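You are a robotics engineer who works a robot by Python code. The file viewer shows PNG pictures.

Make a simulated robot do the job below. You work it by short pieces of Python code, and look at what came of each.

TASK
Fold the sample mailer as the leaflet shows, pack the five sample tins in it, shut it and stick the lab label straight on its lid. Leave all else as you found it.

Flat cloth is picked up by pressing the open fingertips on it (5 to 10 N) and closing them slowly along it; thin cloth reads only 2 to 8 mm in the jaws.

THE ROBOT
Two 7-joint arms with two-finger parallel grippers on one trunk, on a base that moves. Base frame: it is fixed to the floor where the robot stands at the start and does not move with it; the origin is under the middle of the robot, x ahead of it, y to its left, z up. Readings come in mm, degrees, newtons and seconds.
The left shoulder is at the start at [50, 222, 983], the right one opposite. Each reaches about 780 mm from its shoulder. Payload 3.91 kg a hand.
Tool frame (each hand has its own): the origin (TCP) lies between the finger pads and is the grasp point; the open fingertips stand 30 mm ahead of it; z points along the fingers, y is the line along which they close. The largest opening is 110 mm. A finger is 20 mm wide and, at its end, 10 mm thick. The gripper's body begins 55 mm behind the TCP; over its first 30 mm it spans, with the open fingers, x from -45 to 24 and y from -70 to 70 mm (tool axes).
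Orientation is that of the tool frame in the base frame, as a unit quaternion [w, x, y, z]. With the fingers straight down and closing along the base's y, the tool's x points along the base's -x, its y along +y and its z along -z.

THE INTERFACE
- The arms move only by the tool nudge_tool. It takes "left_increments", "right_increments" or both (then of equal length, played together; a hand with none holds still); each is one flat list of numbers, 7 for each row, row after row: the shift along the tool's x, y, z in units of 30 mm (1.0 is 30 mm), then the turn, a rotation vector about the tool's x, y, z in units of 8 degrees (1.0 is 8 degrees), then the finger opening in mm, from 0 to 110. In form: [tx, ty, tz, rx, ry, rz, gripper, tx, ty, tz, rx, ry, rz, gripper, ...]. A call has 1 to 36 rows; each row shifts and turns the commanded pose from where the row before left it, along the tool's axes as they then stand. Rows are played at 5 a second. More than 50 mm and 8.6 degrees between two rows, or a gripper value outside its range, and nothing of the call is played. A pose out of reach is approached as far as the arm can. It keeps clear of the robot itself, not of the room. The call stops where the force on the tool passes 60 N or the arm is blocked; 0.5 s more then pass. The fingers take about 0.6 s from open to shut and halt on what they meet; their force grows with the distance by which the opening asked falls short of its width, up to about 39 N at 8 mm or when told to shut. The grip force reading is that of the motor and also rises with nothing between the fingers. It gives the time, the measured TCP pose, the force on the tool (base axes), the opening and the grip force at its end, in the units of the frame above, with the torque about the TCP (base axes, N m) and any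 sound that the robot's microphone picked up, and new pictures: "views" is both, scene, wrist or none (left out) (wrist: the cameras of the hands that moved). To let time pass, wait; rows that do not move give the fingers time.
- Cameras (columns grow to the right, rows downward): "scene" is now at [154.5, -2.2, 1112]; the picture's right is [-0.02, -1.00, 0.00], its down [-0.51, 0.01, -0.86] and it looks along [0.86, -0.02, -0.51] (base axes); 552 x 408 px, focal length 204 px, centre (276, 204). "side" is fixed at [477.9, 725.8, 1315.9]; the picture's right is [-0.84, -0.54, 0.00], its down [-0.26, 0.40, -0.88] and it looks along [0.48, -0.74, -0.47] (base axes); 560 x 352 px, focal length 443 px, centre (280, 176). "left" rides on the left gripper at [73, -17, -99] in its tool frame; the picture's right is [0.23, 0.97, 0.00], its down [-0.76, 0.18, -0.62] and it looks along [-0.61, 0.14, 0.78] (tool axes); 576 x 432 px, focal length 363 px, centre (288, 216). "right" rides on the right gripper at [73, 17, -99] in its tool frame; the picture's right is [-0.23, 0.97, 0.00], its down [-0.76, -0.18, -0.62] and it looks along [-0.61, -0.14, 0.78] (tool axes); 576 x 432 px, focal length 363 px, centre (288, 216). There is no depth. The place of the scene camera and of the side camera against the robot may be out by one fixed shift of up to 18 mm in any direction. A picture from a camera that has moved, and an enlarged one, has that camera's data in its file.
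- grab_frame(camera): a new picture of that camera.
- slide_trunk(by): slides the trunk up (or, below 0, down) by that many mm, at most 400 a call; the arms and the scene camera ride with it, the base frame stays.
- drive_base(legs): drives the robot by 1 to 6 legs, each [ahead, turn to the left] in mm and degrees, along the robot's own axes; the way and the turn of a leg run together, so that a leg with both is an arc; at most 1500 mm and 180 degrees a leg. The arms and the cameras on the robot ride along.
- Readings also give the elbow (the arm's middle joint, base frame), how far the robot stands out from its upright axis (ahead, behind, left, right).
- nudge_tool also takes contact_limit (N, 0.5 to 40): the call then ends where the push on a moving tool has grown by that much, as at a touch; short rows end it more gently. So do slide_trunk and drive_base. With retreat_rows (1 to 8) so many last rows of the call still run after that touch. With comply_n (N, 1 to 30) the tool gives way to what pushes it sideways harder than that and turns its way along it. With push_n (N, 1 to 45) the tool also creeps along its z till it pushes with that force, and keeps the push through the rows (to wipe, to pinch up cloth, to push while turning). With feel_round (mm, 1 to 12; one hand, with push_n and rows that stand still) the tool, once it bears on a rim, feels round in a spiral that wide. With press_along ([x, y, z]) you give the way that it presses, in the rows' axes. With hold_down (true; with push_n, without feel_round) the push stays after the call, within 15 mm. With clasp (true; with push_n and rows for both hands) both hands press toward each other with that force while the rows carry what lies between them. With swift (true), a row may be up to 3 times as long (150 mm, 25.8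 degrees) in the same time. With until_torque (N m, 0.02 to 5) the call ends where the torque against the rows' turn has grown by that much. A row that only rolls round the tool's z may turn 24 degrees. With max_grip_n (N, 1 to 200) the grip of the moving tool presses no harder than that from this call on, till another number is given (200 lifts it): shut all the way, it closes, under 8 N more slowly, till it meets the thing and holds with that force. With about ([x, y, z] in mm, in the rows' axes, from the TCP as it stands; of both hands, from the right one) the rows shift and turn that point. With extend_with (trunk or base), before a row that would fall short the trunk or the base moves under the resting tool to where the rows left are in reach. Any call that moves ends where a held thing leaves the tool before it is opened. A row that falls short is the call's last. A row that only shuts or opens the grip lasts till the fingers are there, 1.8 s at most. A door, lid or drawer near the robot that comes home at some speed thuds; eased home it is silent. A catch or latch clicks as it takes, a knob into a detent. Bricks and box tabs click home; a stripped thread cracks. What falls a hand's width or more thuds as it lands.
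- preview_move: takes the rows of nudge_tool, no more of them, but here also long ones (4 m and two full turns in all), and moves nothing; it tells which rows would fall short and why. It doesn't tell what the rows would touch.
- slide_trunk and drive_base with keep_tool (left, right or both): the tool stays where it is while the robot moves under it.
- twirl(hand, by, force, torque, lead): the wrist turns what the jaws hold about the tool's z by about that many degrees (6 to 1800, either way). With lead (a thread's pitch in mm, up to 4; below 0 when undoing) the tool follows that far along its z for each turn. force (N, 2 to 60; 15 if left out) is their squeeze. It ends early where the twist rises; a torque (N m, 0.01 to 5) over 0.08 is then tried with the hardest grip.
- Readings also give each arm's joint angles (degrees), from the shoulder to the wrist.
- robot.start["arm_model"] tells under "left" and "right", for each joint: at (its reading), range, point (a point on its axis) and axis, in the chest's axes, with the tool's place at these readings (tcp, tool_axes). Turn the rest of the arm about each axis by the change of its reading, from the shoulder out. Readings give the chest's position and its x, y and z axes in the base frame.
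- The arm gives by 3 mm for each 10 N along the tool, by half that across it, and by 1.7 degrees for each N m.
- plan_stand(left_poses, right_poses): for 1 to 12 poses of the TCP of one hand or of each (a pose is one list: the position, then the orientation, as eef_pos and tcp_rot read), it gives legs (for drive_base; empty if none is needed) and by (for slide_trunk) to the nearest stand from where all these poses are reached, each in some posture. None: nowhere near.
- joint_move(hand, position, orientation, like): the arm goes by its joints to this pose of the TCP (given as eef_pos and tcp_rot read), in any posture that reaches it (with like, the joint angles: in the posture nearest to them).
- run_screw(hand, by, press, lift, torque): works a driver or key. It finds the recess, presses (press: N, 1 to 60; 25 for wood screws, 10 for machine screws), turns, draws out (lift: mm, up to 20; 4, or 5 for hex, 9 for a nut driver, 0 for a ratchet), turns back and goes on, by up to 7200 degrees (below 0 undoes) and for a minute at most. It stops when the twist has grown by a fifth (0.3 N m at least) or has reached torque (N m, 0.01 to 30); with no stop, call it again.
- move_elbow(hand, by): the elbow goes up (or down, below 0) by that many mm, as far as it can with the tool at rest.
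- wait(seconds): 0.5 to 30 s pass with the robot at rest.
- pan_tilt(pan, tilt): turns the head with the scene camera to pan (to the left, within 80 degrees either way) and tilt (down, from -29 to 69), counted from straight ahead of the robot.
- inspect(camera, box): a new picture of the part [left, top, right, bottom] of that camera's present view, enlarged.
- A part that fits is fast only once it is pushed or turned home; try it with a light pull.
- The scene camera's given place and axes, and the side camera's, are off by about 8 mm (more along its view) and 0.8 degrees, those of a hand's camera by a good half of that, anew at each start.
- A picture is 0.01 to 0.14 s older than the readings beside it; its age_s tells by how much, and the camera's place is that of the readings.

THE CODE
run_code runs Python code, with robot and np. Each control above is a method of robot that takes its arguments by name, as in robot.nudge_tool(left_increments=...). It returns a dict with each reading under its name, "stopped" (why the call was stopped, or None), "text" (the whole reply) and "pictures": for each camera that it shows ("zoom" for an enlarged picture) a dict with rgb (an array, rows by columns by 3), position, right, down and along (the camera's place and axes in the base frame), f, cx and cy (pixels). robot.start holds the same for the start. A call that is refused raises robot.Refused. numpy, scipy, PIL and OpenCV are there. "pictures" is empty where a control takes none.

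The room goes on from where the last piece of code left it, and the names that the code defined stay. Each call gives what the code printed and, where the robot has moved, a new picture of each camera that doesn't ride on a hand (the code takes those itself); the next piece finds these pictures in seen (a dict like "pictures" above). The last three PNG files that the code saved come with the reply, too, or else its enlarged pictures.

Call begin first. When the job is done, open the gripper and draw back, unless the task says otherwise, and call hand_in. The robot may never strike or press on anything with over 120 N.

Request:
begin()

```text
The code runs in /workdir/runs/start0.
t: 0.0
left_eef_pos: [360.4, 182.1, 1020.5]
left_tcp_rot: [0.0, 0.0, 1.0, 0.001]
left_ft_force: [0.7, -0.4, 1.2]
left_wrist_torque: [-0.02, -0.01, 0.02]
left_width: 109.8
left_grip_force: 0.1
left_joint angles: [113.4, 44.3, -73.9, 105.6, 117.2, -115.2, 69.9]
left_elbow: [257.5, 416.3, 1077.0]
right_eef_pos: [251.6, -380.2, 950.1]
right_tcp_rot: [0.001, 0.0, 1.0, 0.0]
right_ft_force: [-0.8, -0.1, -0.7]
right_wrist_torque: [-0.01, -0.03, 0.0]
right_width: 110.2
right_grip_force: 0.1
right_joint angles: [40.7, 111.1, -14.9, 126.2, -60.3, 101.6, -150.9]
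right_elbow: [-0.7, -500.1, 1072.6]
trunk travel left (down, up): [-225.0, 257.0]
robot x, y, heading: [-0.3, -0.7, 0.0]
stands out: [405.0, 293.0, 484.0, 573.0]
chest position: [-0.9, 0.3, 983.3]
chest axes: [[1.0, 0.0, 0.0], [0.0, 1.0, 0.0], [0.0, 0.0, 1.0]]
head pan, tilt: [-1.1, 31.0]
at 0 s; pictures: scene, side
```

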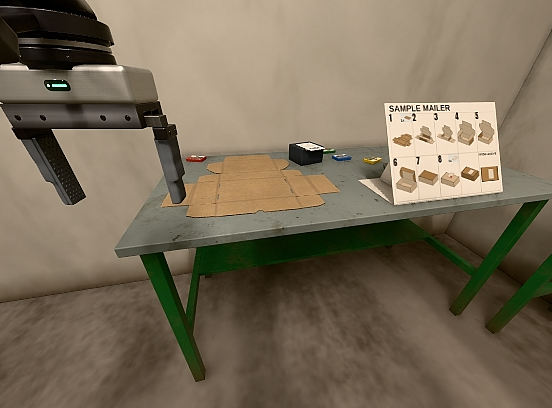

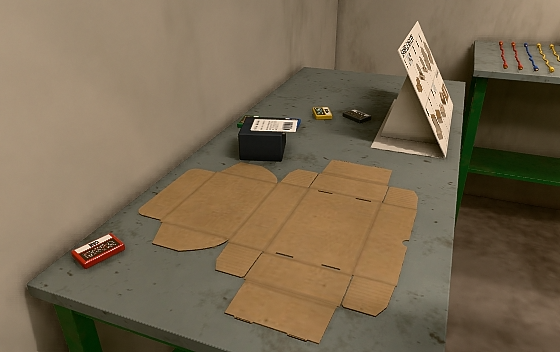

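```python
from PIL import Image
print(robot.start.keys())
r=robot.inspect(camera="scene",box=[378,95,510,210])
Image.fromarray(r['pictures']['zoom']['rgb']).save('a.png')
print(r['text'])
r=robot.inspect(camera="scene",box=[150,130,400,230])
Image.fromarray(r['pictures']['zoom']['rgb']).save('b.png')
r=robot.inspect(camera="side",box=[120,140,440,352])
Image.fromarray(r['pictures']['zoom']['rgb']).save('c.png')
print(robot.start['arm_model'])
```

```text
dict_keys(['stopped', 'text', 't', 'left_eef_pos', 'left_tcp_rot', 'left_ft_force', 'left_wrist_torque', 'left_width', 'left_grip_force', 'left_joint angles', 'left_elbow', 'right_eef_pos', 'right_tcp_rot', 'right_ft_force', 'right_wrist_torque', 'right_width', 'right_grip_force', 'right_joint angles', 'right_elbow', 'trunk travel left (down, up)', 'robot x, y, heading', 'stands out', 'chest position', 'chest axes', 'head pan, tilt', 'pictures', 'arm_model'])
3.55 times; it has an f, cx and cy of its own
{'left': {'at': [113.41, 44.3, -73.9, 105.57, 117.21, -115.17, 69.92], 'range': [[-66.0, 170.0], [-23.0, 147.0], [-147.0, 147.0], [2.0, 144.0], [-164.0, 164.0], [-115.0, 115.0], [-172.0, 172.0]], 'point': [[50.0, 157.8, 0.0], [50.0, 222.2, 0.0], [108.6, 284.6, 25.4], [255.6, 416.3, 95.0], [299.6, 347.8, 142.5], [360.5, 181.4, 225.9], [360.5, 181.4, 170.9]], 'axis': [[0.0, -1.0, 0.0], [-0.3973, 0.0, 0.9177], [-0.6567, -0.6985, -0.2843], [0.5594, -0.1984, -0.8048], [-0.3109, 0.8498, -0.4257], [-0.9391, -0.3436, 0.0], [-0.0002, 0.0004, 1.0]], 'slides': [False, False, False, False, False, False, False], 'tcp': [360.5, 181.3, 35.9], 'tool_axes': [[-1.0, -0.0003, -0.0002], [-0.0003, 1.0, -0.0004], [0.0002, -0.0004, -1.0]]}, 'right': {'at': [40.74, 111.09, -14.93, 126.22, -60.31, 101.57, -150.86], 'range': [[-66.0, 170.0], [-23.0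, 147.0], [-147.0, 147.0], [2.0, 144.0], [-164.0, 164.0], [-115.0, 115.0], [-172.0, 172.0]], 'point': [[50.0, -157.8, 0.0], [50.0, -222.2, 0.0], [29.0, -305.5, 24.3], [-2.1, -501.8, 90.1], [83.5, -474.0, 118.3], [251.1, -380.7, 157.6], [251.1, -380.7, 102.6]], 'axis': [[0.0, -1.0, 0.0], [-0.7577, 0.0, -0.6526], [-0.2348, -0.933, 0.2726], [-0.3932, 0.3476, 0.8512], [0.8559, 0.4765, 0.2008], [-0.4865, 0.8737, 0.0004], [0.0, 0.0005, -1.0]], 'slides': [False, False, False, False, False, False, False], 'tcp': [251.1, -380.6, -32.4], 'tool_axes': [[-1.0, 0.0005, 0.0], [0.0005, 1.0, 0.0005], [0.0, 0.0005, -1.0]]}}
at 0 s; pictures: a.png, b.png, c.png
```

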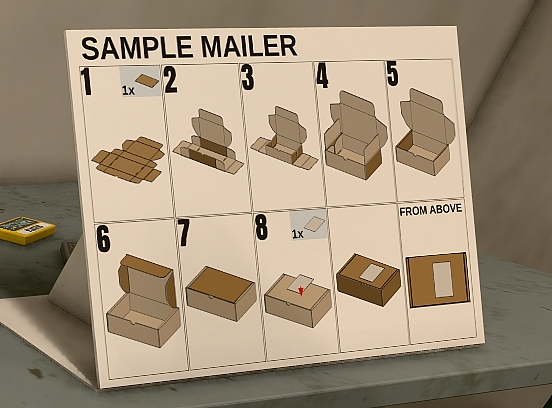

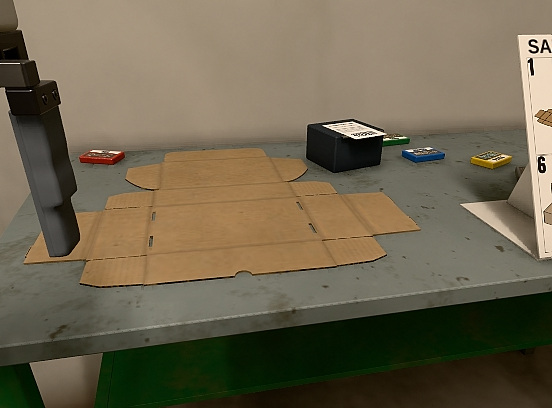

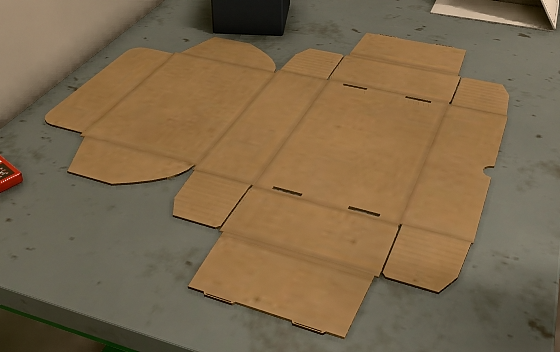

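```python
def zoom(cam,box,name=None,scale=None):
    r=robot.inspect(camera=cam,box=list(box))
    p=r['pictures']['zoom']
    if name:
        im=Image.fromarray(p['rgb'])
        if scale: im=im.resize((int(im.width*scale),int(im.height*scale)),Image.LANCZOS)
        im.save(name)
    return p
zoom("scene",[385,108,445,160],'a.png',2)
zoom("scene",[440,108,500,160],'b.png',2)
zoom("scene",[388,150,465,205],'c.png',2)
for k,p in robot.start['pictures'].items():
    print(k,{a:b for a,b in p.items() if a!='rgb'})
```

```text
scene {'position': array([ 154.5,   -2.2, 1112. ]), 'right': array([-0.0189, -0.9998,  0.    ]), 'down': array([-0.5144,  0.0097, -0.8575]), 'along': array([ 0.8573, -0.0162, -0.5145]), 'f': 204.5, 'cx': 276.0, 'cy': 204.0, 'age_s': 0.027}
right {'position': array([ 178.1, -363. , 1048.7]), 'right': array([ 0.2269,  0.9739, -0.0021]), 'down': array([ 0.762 , -0.176 ,  0.6231]), 'along': array([ 0.6066, -0.143 , -0.7821]), 'f': 362.8, 'cx': 288.0, 'cy': 216.0, 'age_s': 0.049}
left {'position': array([ 286.6,  164.8, 1118.5]), 'right': array([-2.268e-01,  9.740e-01,  3.000e-04]), 'down': array([0.762 , 0.1773, 0.6228]), 'along': array([ 0.6066,  0.1414, -0.7823]), 'f': 362.8, 'cx': 288.0, 'cy': 216.0, 'age_s': 0.038}
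side {'position': array([ 477.9,  725.8, 1315.9]), 'right': array([-0.8407, -0.5415,  0.    ]), 'down': array([-0.2561,  0.3975, -0.8811]), 'along': array([ 0.4772, -0.7408, -0.4729]), 'f': 443.4, 'cx': 280.0, 'cy': 176.0, 'age_s': 0.104}
at 0 s; pictures: a.png, b.png, c.png
```

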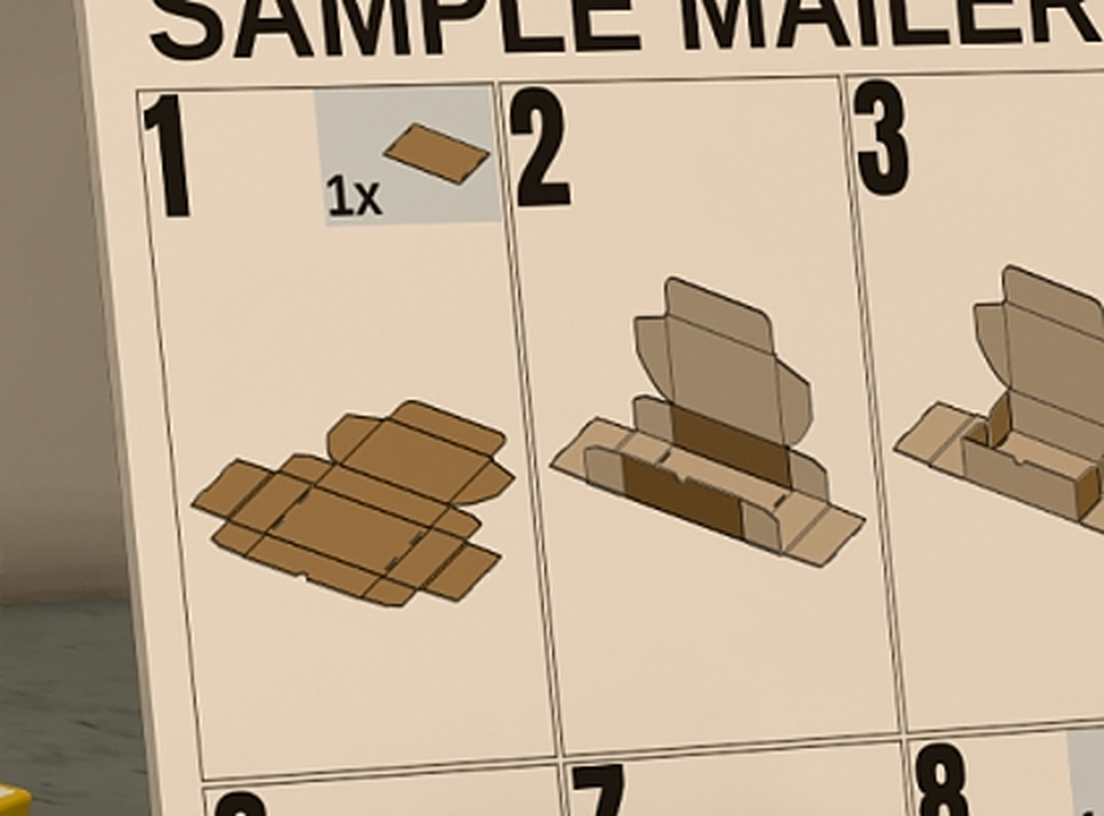

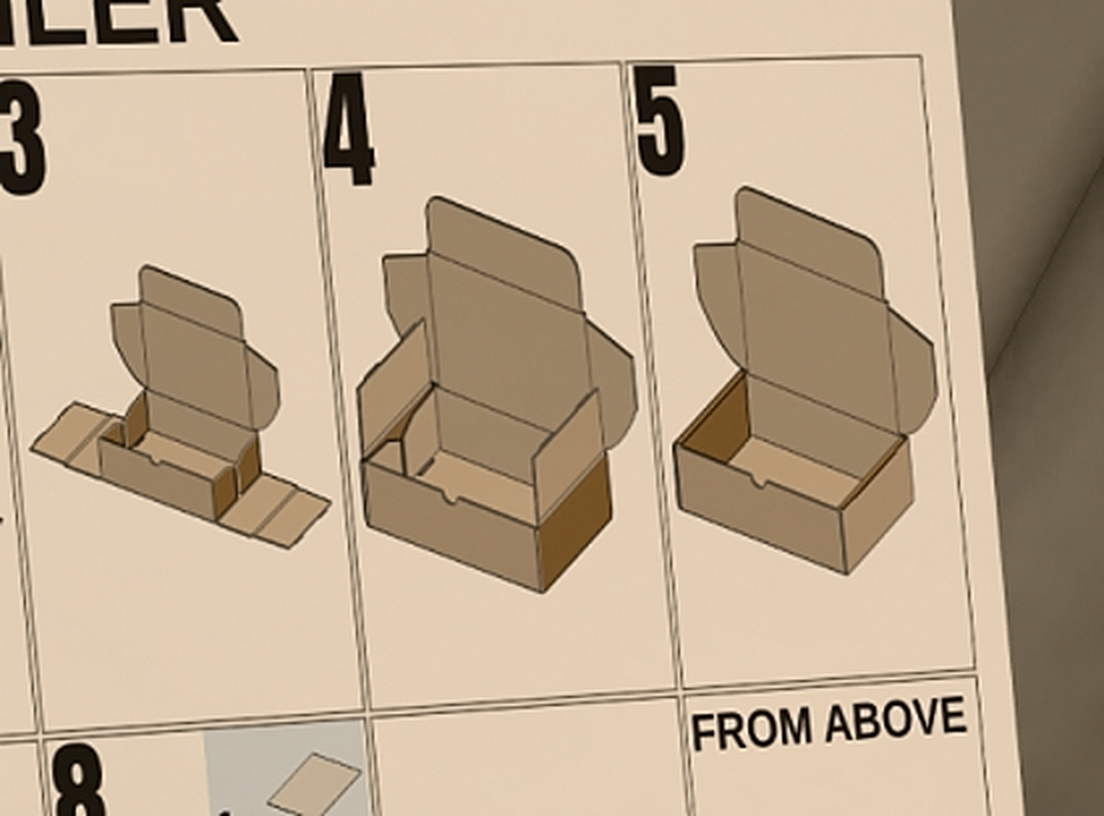

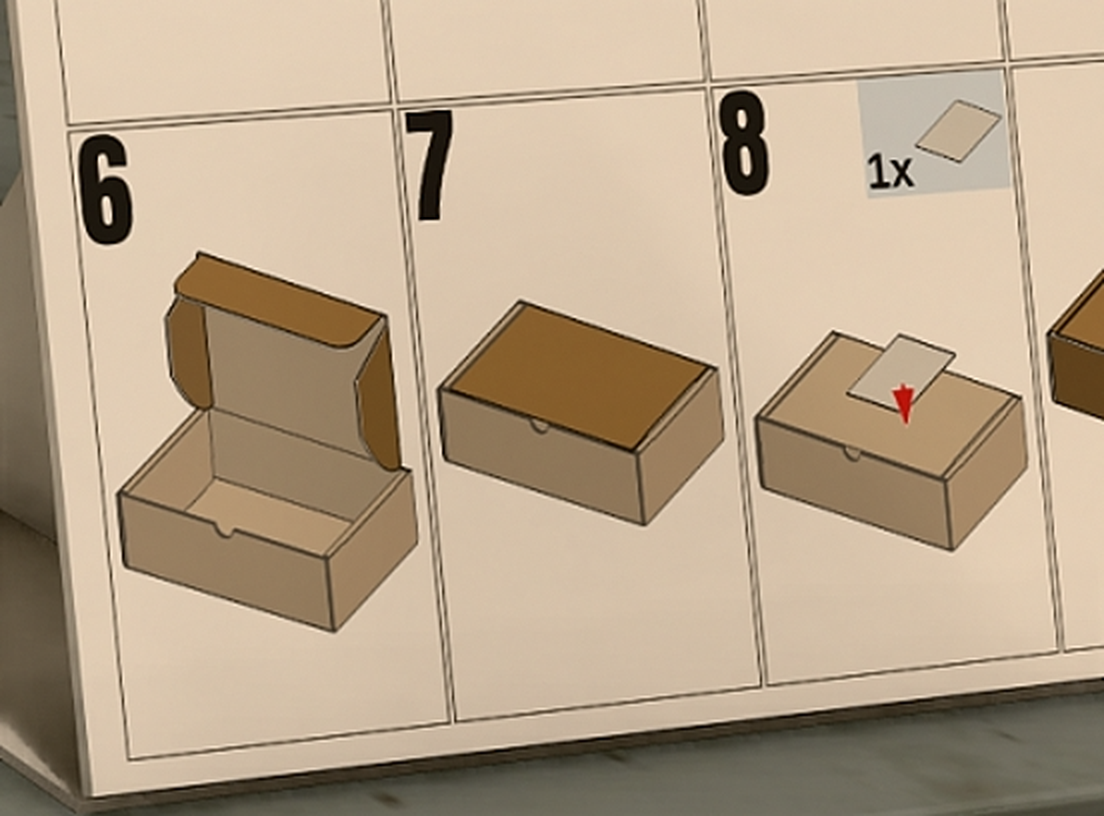

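```python
zoom("scene",[450,148,510,200],'a.png',2)
zoom("side",[225,95,385,170],'b.png',2)
Image.fromarray(np.hstack([robot.start['pictures']['left']['rgb'],robot.start['pictures']['right']['rgb']])).save('c.png')
```

```text
at 0 s; pictures: a.png, b.png, c.png
```

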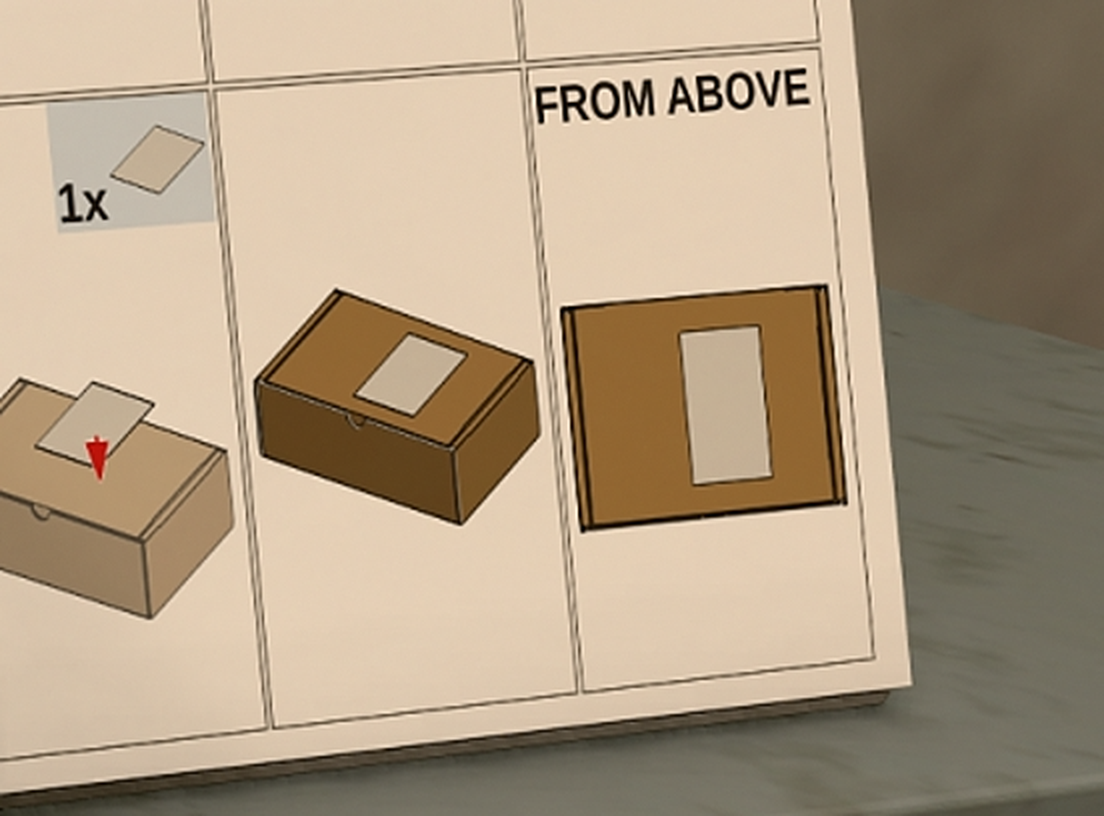

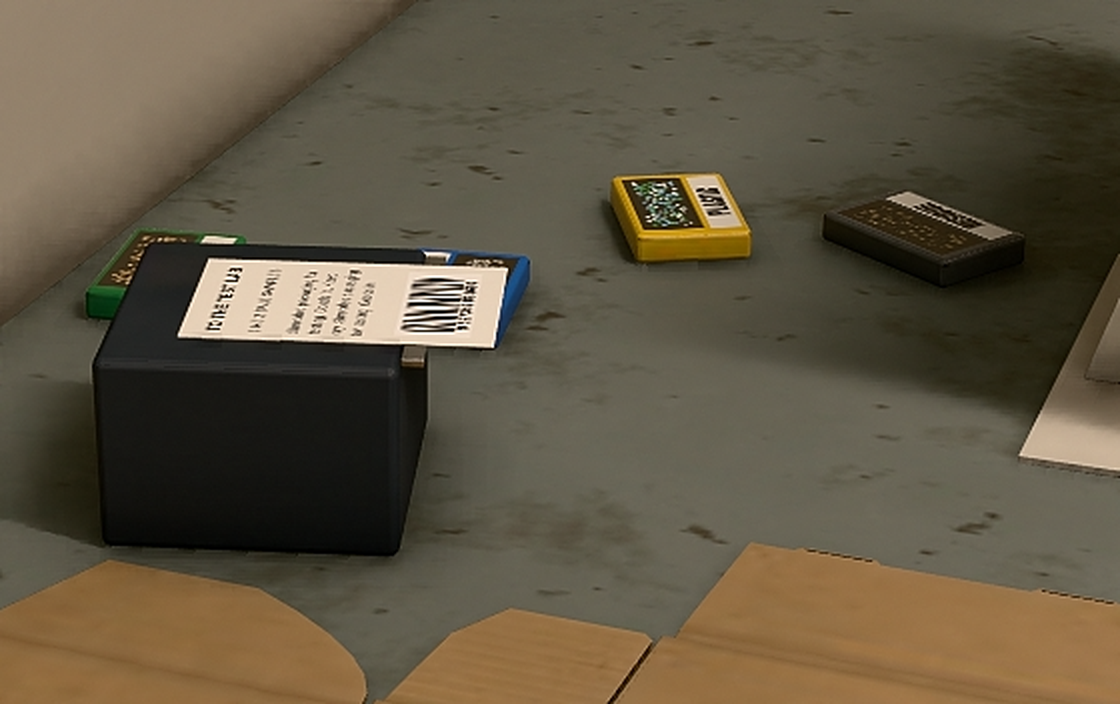

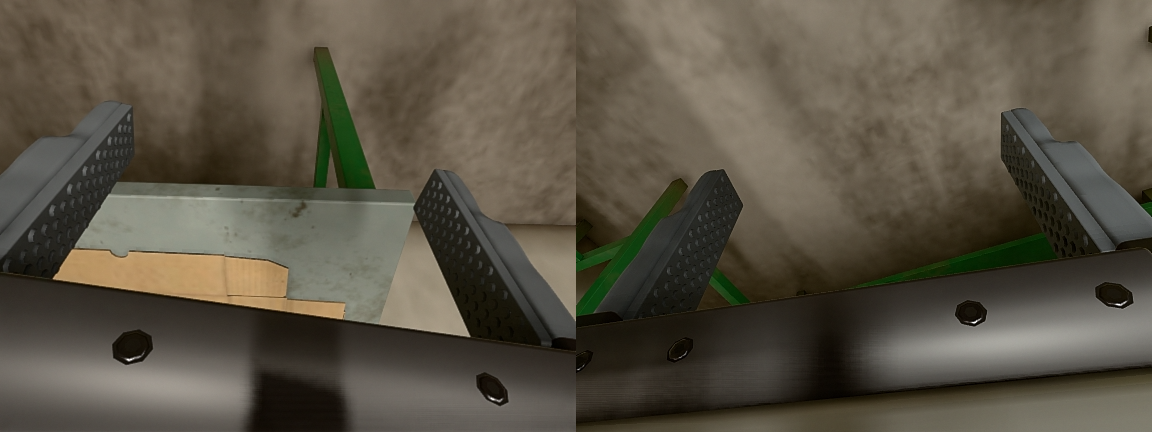

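```python
import numpy as np, cv2, time
from scipy.spatial.transform import Rotation as Rot
from PIL import Image, ImageDraw
np.set_printoptions(precision=1,suppress=True,linewidth=160)
def ray(p,u,v):
    d=np.array(p['along'])+(u-p['cx'])/p['f']*np.array(p['right'])+(v-p['cy'])/p['f']*np.array(p['down'])
    return np.array(p['position'],float),d/np.linalg.norm(d)
def onz(p,u,v,z):
    o,d=ray(p,u,v); return o+d*(z-o[2])/d[2]
def proj(p,X):
    X=np.asarray(X,float)-p['position']
    w=X@p['along']
    return np.stack([p['cx']+p['f']*(X@p['right'])/w,p['cy']+p['f']*(X@p['down'])/w],-1)
def tri(*obs):
    A=np.zeros((3,3));b=np.zeros(3);R=[]
    for p,u,v in obs:
        o,d=ray(p,u,v);M=np.eye(3)-np.outer(d,d);A+=M;b+=M@o;R.append((o,M))
    X=np.linalg.solve(A,b)
    return X,[round(float(np.linalg.norm(M@(X-o))),1) for o,M in R]
def ortho(p,z,x0,x1,y0,y1,s=2,grid=50):
    # top view: up = +x, left = +y
    xs=np.arange(x1,x0,-1/s);ys=np.arange(y1,y0,-1/s)
    X=np.stack(list(np.meshgrid(xs,ys,indexing='ij'))+[np.full((len(xs),len(ys)),z)],-1)
    uv=proj(p,X).astype(np.float32)
    im=cv2.remap(p['rgb'],uv[...,0]-.5,uv[...,1]-.5,cv2.INTER_CUBIC)
    im=np.ascontiguousarray(im)
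    if grid:
        for x in range(int(np.ceil(x0/grid))*grid,int(x1),grid):
            r=int((x1-x)*s);cv2.line(im,(0,r),(12,r),(0,255,255),1);cv2.putText(im,str(x),(14,r+4),0,.4,(0,255,255),1)
            for y in range(int(np.ceil(y0/grid))*grid,int(y1),grid):
                c=int((y1-y)*s);cv2.drawMarker(im,(c,r),(0,255,255),cv2.MARKER_CROSS,5,1)
        for y in range(int(np.ceil(y0/grid))*grid,int(y1),grid):
            c=int((y1-y)*s);cv2.putText(im,str(y),(c-12,12),0,.4,(0,255,255),1)
    return im
def save(im,name,scale=1):
    im=Image.fromarray(np.ascontiguousarray(im))
    if scale!=1: im=im.resize((int(im.width*scale),int(im.height*scale)),Image.LANCZOS)
    im.save(name)
zs=zoom("scene",[150,130,400,230]); zd=zoom("side",[120,140,440,352])
print(tri((zs,243,272),(zd,486,171)))
print(tri((zs,81,284),(zd,438,293)))
print(tri((zs,422,231),(zd,466,49)))
print(tri((zs,151,241),(zd,364,211)))
print(tri((zs,313,231),(zd,418,99)))
print(tri((zs,126,178),(zd,68,170)))
```

```text
(array([644.9,  30.9, 802.9]), [6.7, 6.7])
(array([621.8, 229.7, 800.4]), [4.8, 4.8])
(array([ 768.4, -238.6,  800.7]), [12.3, 12.3])
(array([730.3, 167.3, 802.2]), [6.5, 6.5])
(array([772.1, -71.4, 799.2]), [11.2, 11.2])
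(array([1047.3,  287.1,  788.5]), [18.0, 18.0])
at 0 s; pictures: 010_zoom.png, 011_zoom.png
```

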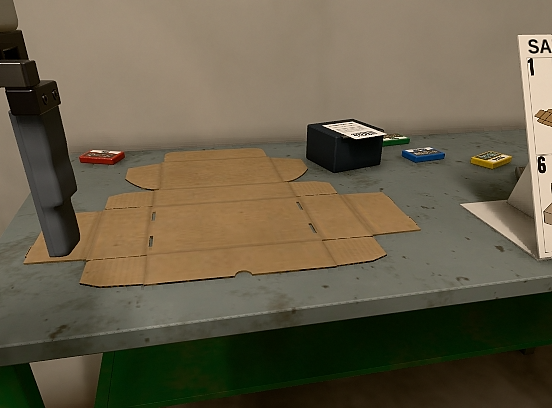

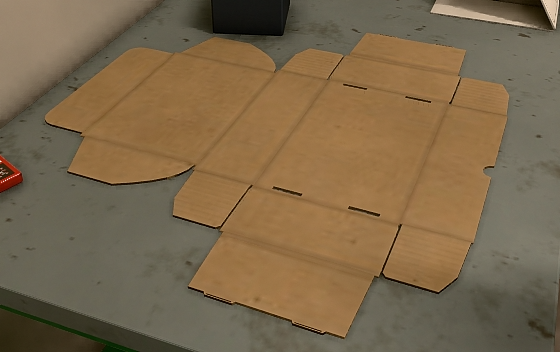

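```python
sc=robot.start['pictures']['scene'];sd=robot.start['pictures']['side']
save(ortho(sd,800,450,1350,-900,550,s=0.8,grid=100),'a.png')
save(ortho(sc,800,450,1350,-900,550,s=0.8,grid=100),'b.png')
save(ortho(zd,800,580,1180,-300,420,s=1.6,grid=50),'c.png')
```

```text
at 0 s; pictures: a.png, b.png, c.png
```

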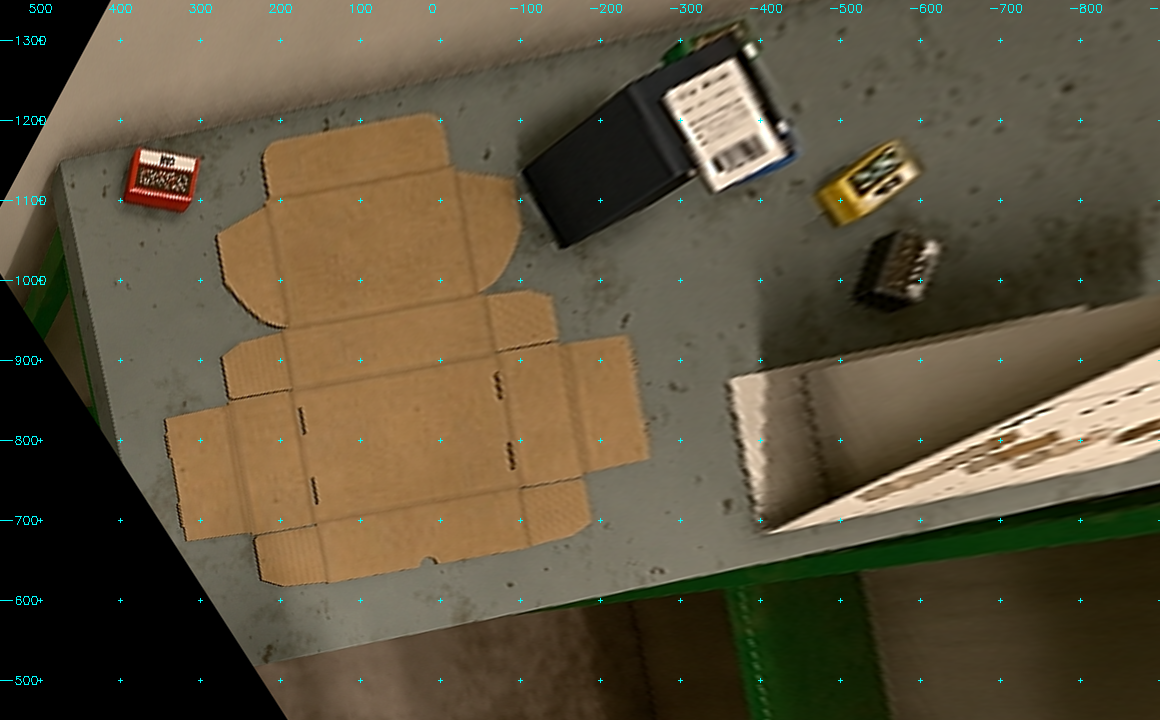

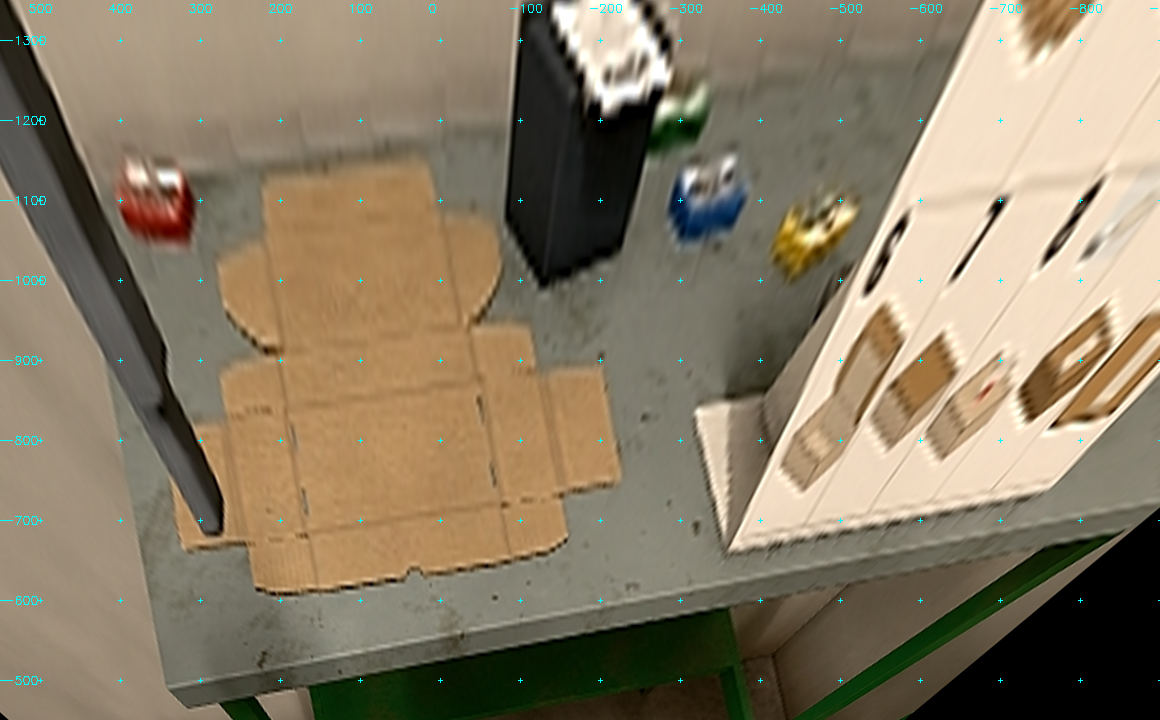

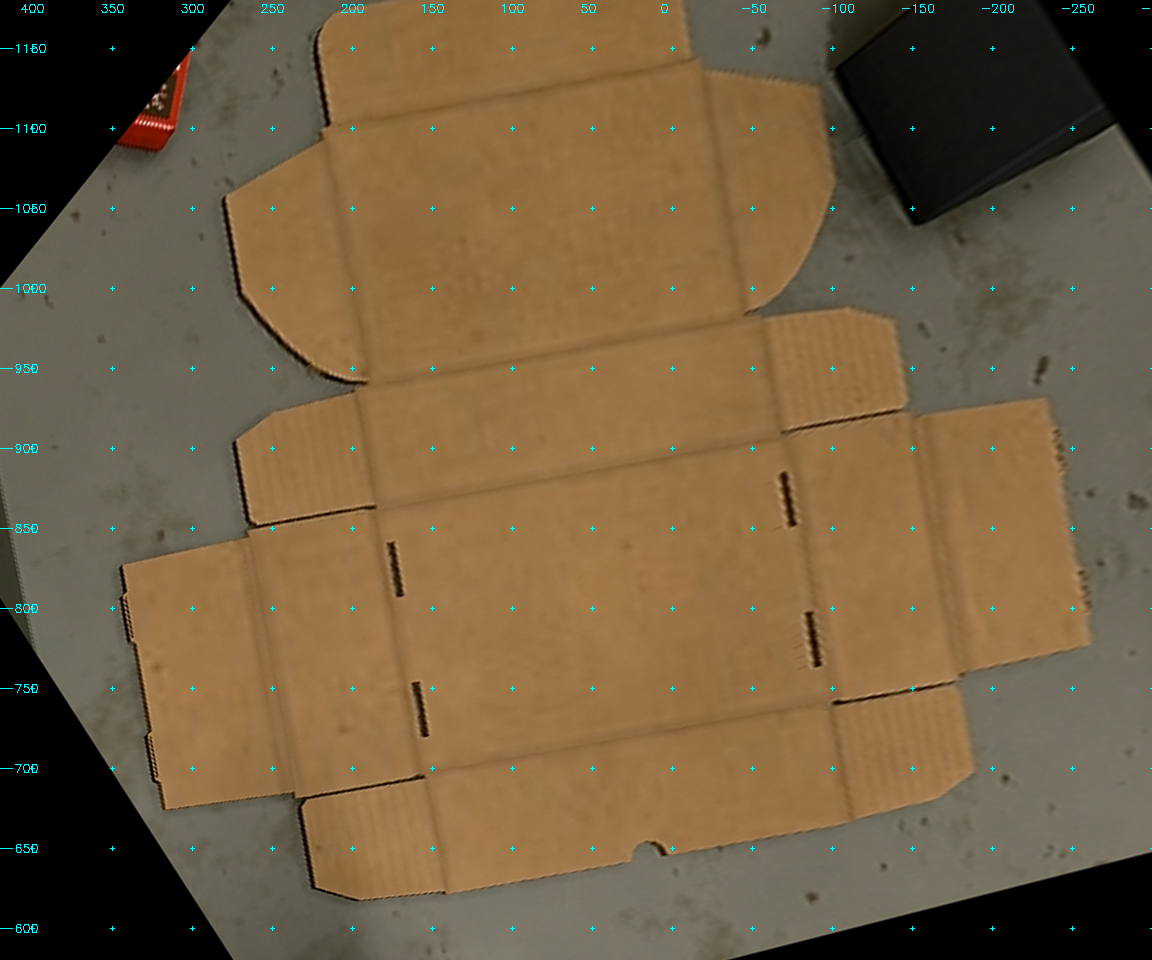

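```python
r=robot.pan_tilt(pan=0,tilt=69); save(r['pictures']['scene']['rgb'],'a.png',1.5)
r=robot.pan_tilt(pan=-50,tilt=40); save(r['pictures']['scene']['rgb'],'b.png',1.5)
r=robot.pan_tilt(pan=0,tilt=40)
print(r['text'])
```

```text
t: 4.6
left_eef_pos: [360.4, 182.1, 1020.5]
left_tcp_rot: [0.0, 0.0, 1.0, 0.001]
left_ft_force: [-0.3, 0.2, -0.6]
left_wrist_torque: [0.04, 0.0, 0.01]
left_width: 109.8
left_grip_force: 0.0
left_joint angles: [113.4, 44.3, -73.9, 105.6, 117.2, -115.2, 69.9]
left_elbow: [257.5, 416.3, 1077.0]
right_eef_pos: [251.6, -380.2, 950.1]
right_tcp_rot: [0.001, 0.0, 1.0, 0.0]
right_ft_force: [0.5, -0.7, 0.0]
right_wrist_torque: [-0.02, 0.02, -0.01]
right_width: 110.2
right_grip_force: 0.0
right_joint angles: [40.7, 111.1, -14.9, 126.2, -60.3, 101.6, -150.9]
right_elbow: [-0.7, -500.1, 1072.6]
trunk travel left (down, up): [-225.0, 257.0]
robot x, y, heading: [-0.3, -0.7, 0.0]
stands out: [405.0, 293.0, 484.0, 573.0]
chest position: [-0.9, 0.3, 983.3]
chest axes: [[1.0, 0.0, 0.0], [0.0, 1.0, 0.0], [0.0, 0.0, 1.0]]
head pan, tilt: [-0.1, 40.0]
at 5 s; pictures: scene, side, a.png, b.png
```

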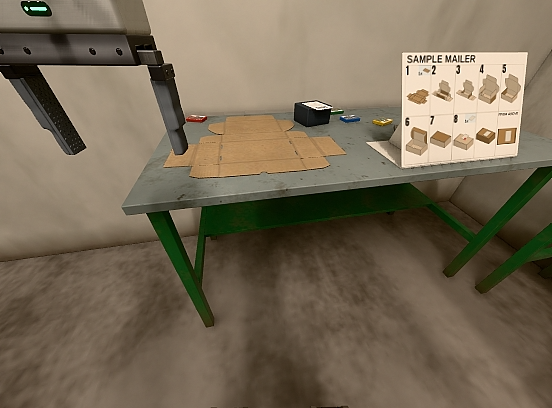

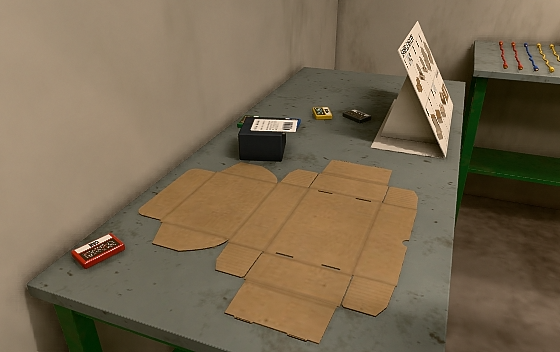

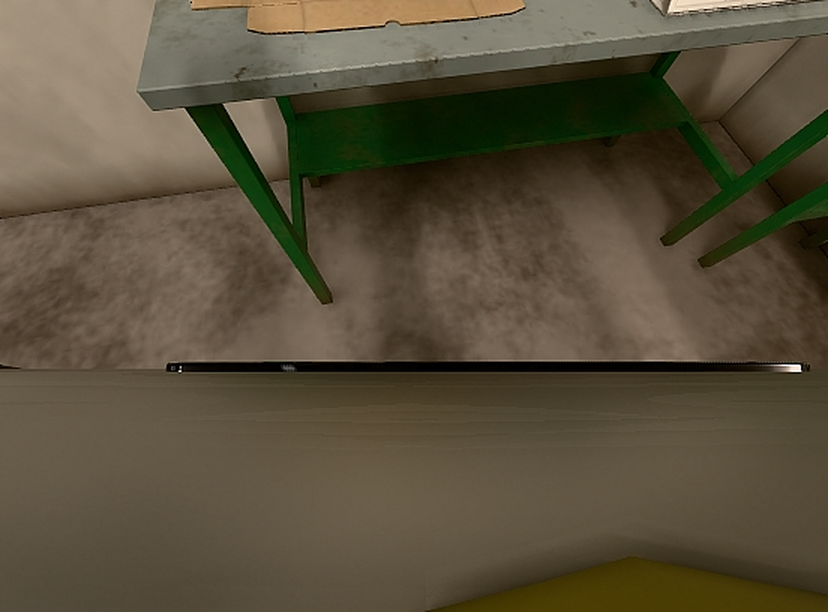

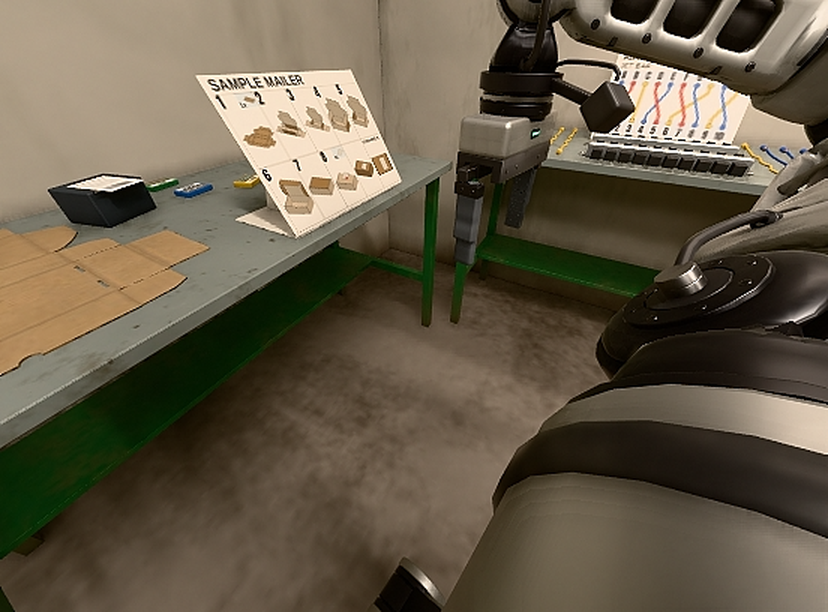

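```python
S={}
def upd(r):
    for k,v in r.items():
        if k not in('pictures','text'): S[k]=v
    return r
upd(r)
def q2R(q): return Rot.from_quat([q[1],q[2],q[3],q[0]]).as_matrix()
def R2q(R):
    q=Rot.from_matrix(R).as_quat(); return [float(q[3]),float(q[0]),float(q[1]),float(q[2])]
def pose(h): return np.array(S[h+'_eef_pos'],float),q2R(S[h+'_tcp_rot'])
def rx(a): return Rot.from_euler('x',a,degrees=True).as_matrix()
def ry(a): return Rot.from_euler('y',a,degrees=True).as_matrix()
def rz(a): return Rot.from_euler('z',a,degrees=True).as_matrix()
DOWN=np.diag([-1.,1,-1])
G={'left':110.,'right':110.}
def ang(Ra,Rb): return np.degrees(np.linalg.norm(Rot.from_matrix(Ra.T@Rb).as_rotvec()))
def interp(p0,R0,p1,R1,n):
    rv=Rot.from_matrix(R0.T@R1).as_rotvec()
    return [(p0+(p1-p0)*i/n,R0@Rot.from_rotvec(rv*i/n).as_matrix()) for i in range(1,n+1)]
def rows_of(p,R,seq):
    out=[]
    for p1,R1,g in seq:
        out+=list(R.T@(p1-p)/30)+list(np.degrees(Rot.from_matrix(R.T@R1).as_rotvec())/8)+[float(g)]
        p,R=p1,R1
    return [float(x) for x in out]
def brief(r,hs=('left','right')):
    s='t=%.1f stop=%s'%(r['t'],r.get('stopped'))
    for h in hs:
        s+='\n  %s p=%s F=%s w=%.1f g=%.1f'%(h,np.array(r[h+'_eef_pos']),np.array(r[h+'_ft_force']),r[h+'_width'],r[h+'_grip_force'])
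    print(s)
p,R=pose('right')
R1=ry(55)@R
seq=[(a,b,110) for a,b in interp(p,R,p+np.array([60,60,-30]),R1,9)]
print(R1[:,2])
pv=robot.preview_move(right_increments=rows_of(p,R,seq)); print(pv['text'])
```

```text
[-0.8  0.  -0.6]
every row is in reach
at 5 s; pictures: scene, side
```

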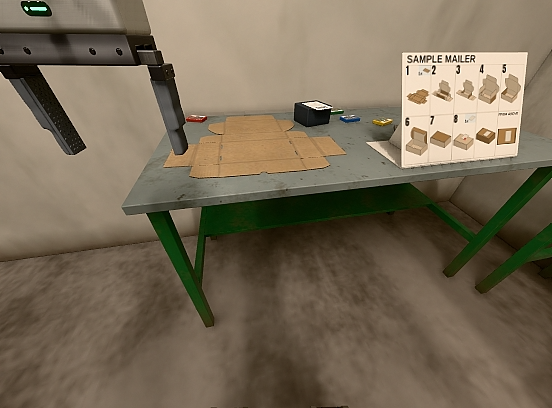

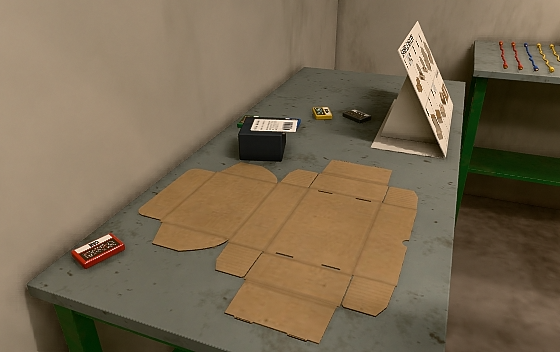

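```python
r=upd(robot.nudge_tool(right_increments=rows_of(p,R,seq),views='wrist')); brief(r)
print(r['text'])
pb=r['pictures']['right']
save(pb['rgb'],'a.png',1.5)
save(ortho(pb,0,-500,700,-700,600,s=0.7,grid=100),'b.png')
```

```text
t=6.9 stop=None
  left p=[ 360.3  182.  1020.7] F=[-0.7 -0.6  0.4] w=109.8 g=0.1
  right p=[ 311.4 -319.8  921.7] F=[ 0.8 -0.4 -0.2] w=110.2 g=0.1
t: 6.9
left_eef_pos: [360.3, 182.0, 1020.7]
left_tcp_rot: [0.0, 0.0, 1.0, 0.001]
left_ft_force: [-0.7, -0.6, 0.4]
left_wrist_torque: [-0.02, 0.02, -0.03]
left_width: 109.8
left_grip_force: 0.1
left_joint angles: [113.4, 44.3, -73.9, 105.6, 117.2, -115.2, 69.9]
left_elbow: [257.5, 416.3, 1077.0]
right_eef_pos: [311.4, -319.8, 921.7]
right_tcp_rot: [-0.461, -0.002, 0.887, -0.001]
right_ft_force: [0.8, -0.4, -0.2]
right_wrist_torque: [0.0, 0.02, 0.02]
right_width: 110.2
right_grip_force: 0.1
right_joint angles: [-41.6, 139.7, 24.7, 93.3, -32.0, 115.5, -157.0]
right_elbow: [219.6, -407.8, 1146.4]
right joints allow a turn about the tool's z of: [330.0, -10.0]
trunk travel left (down, up): [-225.0, 257.0]
robot x, y, heading: [-0.3, -0.7, 0.0]
stands out: [521.0, 293.0, 484.0, 481.0]
chest position: [-1.0, 0.2, 983.3]
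chest axes: [[1.0, 0.0, 0.0001], [0.0, 1.0, 0.0001], [-0.0001, -0.0001, 1.0]]
head pan, tilt: [-0.1, 40.0]
at 7 s; pictures: scene, side, a.png, b.png
```

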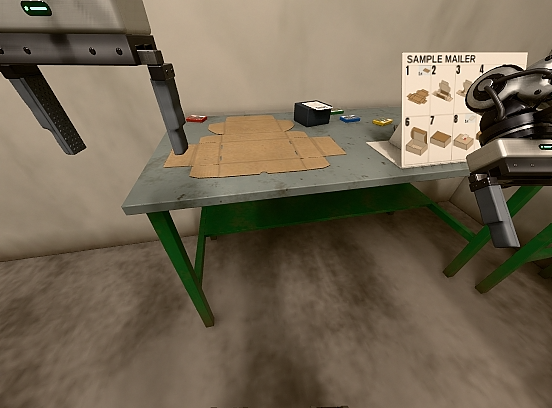

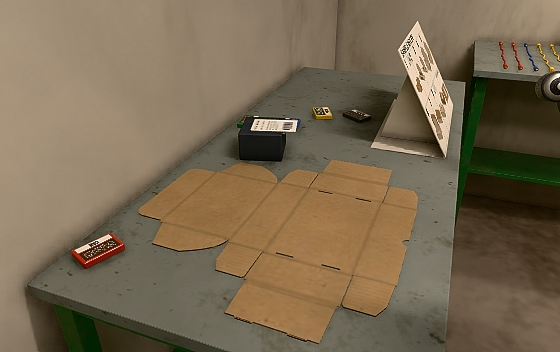

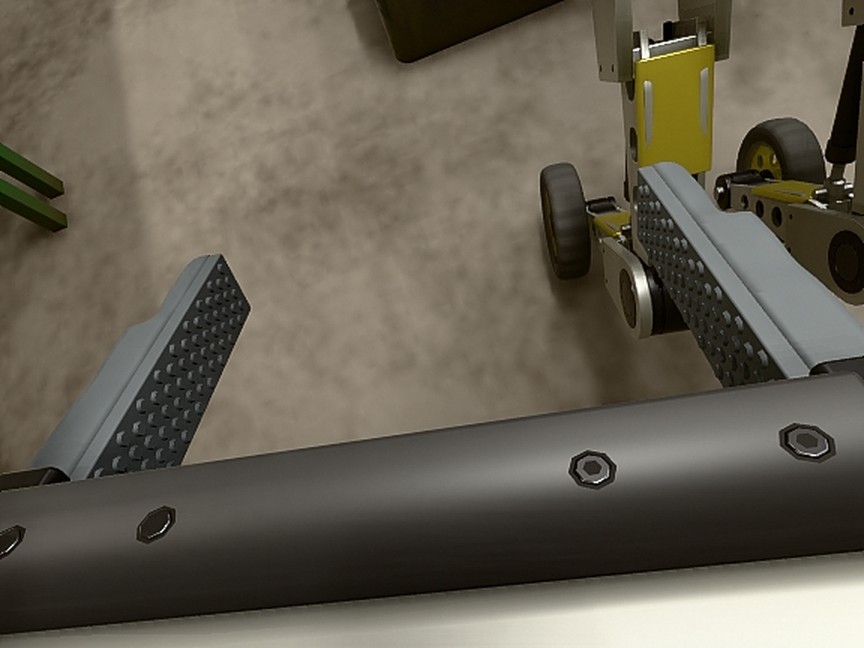

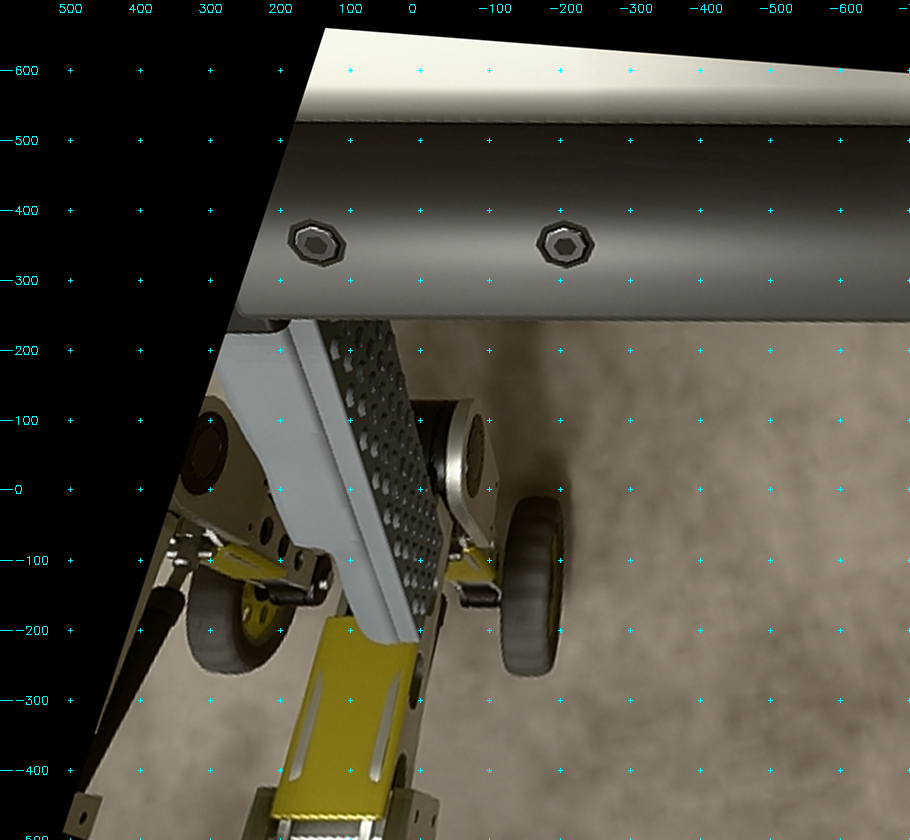

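```python
def plan_seq(h,wps,step=30,astep=7):
    p,R=pose(h); seq=[]; g=G[h]
    for w in wps:
        p1=np.array(w[0],float) if w[0] is not None else p; R1=w[1] if len(w)>1 and w[1] is not None else R
        g1=w[2] if len(w)>2 and w[2] is not None else g
        n=max(1,int(np.ceil(max(np.linalg.norm(p1-p)/step,ang(R,R1)/astep))))
        seq+=[(a,b,g1) for a,b in interp(p,R,p1,R1,n)]
        p,R,g=p1,R1,g1
    return seq
def go(h,wps,step=30,astep=7,quiet=False,**kw):
    seq=plan_seq(h,wps,step,astep)
    while seq:
        part,seq=seq[:36],seq[36:]
        p,R=pose(h)
        r=upd(robot.nudge_tool(**{h+'_increments':rows_of(p,R,part)},**kw))
        G[h]=part[-1][2]
        if r.get('stopped'): break
    p,R=pose(h)
    if not quiet:
        brief(r,(h,)); print('   err',p-part[-1][0],'%.1f deg'%ang(R,part[-1][1]),'J',S[h+'_joint angles'])
    return r
go('right',[([280,-260,960],DOWN)])
r=upd(robot.slide_trunk(by=200)); print(r['text'])
```

```text
t=8.9 stop=None
  right p=[ 280.4 -260.5  959.2] F=[0.5 0.5 0.7] w=110.2 g=0.0
   err [ 0.4 -0.5 -0.8] 0.3 deg J [-5.0, 122.1, 32.6, 129.6, -49.6, 87.4, -130.3]
t: 11.9
left_eef_pos: [360.8, 181.4, 1218.4]
left_tcp_rot: [0.0, 0.0, 1.0, 0.001]
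left_ft_force: [0.0, -1.1, 0.3]
left_wrist_torque: [0.02, 0.02, -0.01]
left_width: 109.8
left_grip_force: 0.1
left_joint angles: [113.4, 44.3, -73.9, 105.6, 117.2, -115.2, 70.0]
left_elbow: [259.0, 417.3, 1278.8]
right_eef_pos: [280.4, -260.3, 1158.7]
right_tcp_rot: [-0.001, 0.0, 1.0, -0.001]
right_ft_force: [-0.1, -0.4, 0.3]
right_wrist_torque: [-0.02, -0.01, -0.02]
right_width: 110.2
right_grip_force: 0.0
right_joint angles: [-4.7, 122.4, 32.2, 129.4, -49.2, 87.4, -130.6]
right_elbow: [81.7, -467.2, 1347.4]
trunk travel left (down, up): [-425.0, 57.0]
robot x, y, heading: [-0.3, -0.7, 0.0]
stands out: [406.0, 293.0, 484.0, 541.0]
chest position: [1.0, 0.5, 1182.4]
chest axes: [[1.0, 0.0, -0.0001], [0.0, 1.0, 0.0], [0.0001, 0.0, 1.0]]
head pan, tilt: [-0.1, 40.0]
at 12 s; pictures: scene, side
```

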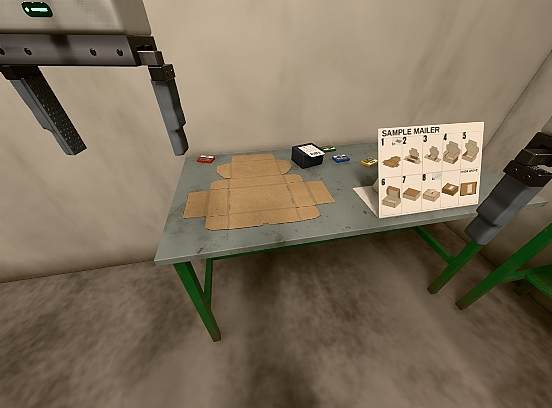

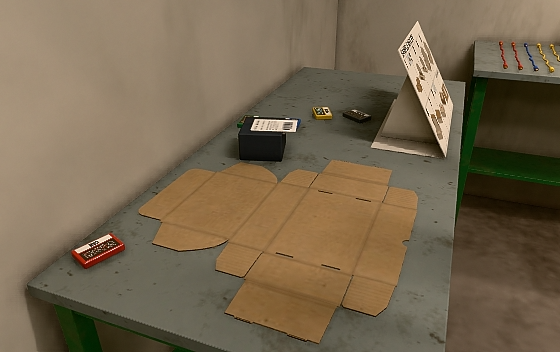

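```python
sc2=seen['scene']
r=upd(robot.drive_base(legs=[[0,-8],[215,0],[0,17.7]])); print(r['text'])
r=upd(robot.pan_tilt(pan=0,tilt=52))
sc3=r['pictures']['scene']
save(ortho(sc3,803,450,1350,-600,550,s=1,grid=100),'a.png')
```

```text
t: 15.3
left_eef_pos: [537.2, 210.6, 1219.0]
left_tcp_rot: [-0.001, -0.089, 0.996, 0.001]
left_ft_force: [0.0, 0.7, -0.6]
left_wrist_torque: [-0.01, -0.01, 0.01]
left_width: 109.8
left_grip_force: 0.0
left_joint angles: [113.4, 44.2, -73.8, 105.6, 117.3, -115.2, 70.0]
left_elbow: [392.5, 426.8, 1277.7]
right_eef_pos: [537.1, -235.9, 1158.8]
right_tcp_rot: [0.0, -0.087, 0.996, -0.001]
right_ft_force: [-0.4, -1.3, 0.0]
right_wrist_torque: [0.01, 0.0, -0.04]
right_width: 110.2
right_grip_force: 0.1
right_joint angles: [-4.8, 122.5, 32.3, 129.4, -49.2, 87.4, -130.6]
right_elbow: [375.0, -475.5, 1349.3]
trunk travel left (down, up): [-425.0, 58.0]
robot x, y, heading: [215.0, -31.5, 10.2]
stands out: [405.0, 293.0, 483.0, 541.0]
chest position: [213.8, -30.3, 1183.5]
chest axes: [[0.9843, 0.1766, 0.0], [-0.1766, 0.9843, 0.0004], [0.0001, -0.0004, 1.0]]
head pan, tilt: [-0.1, 40.0]
at 16 s; pictures: scene, side, a.png
```

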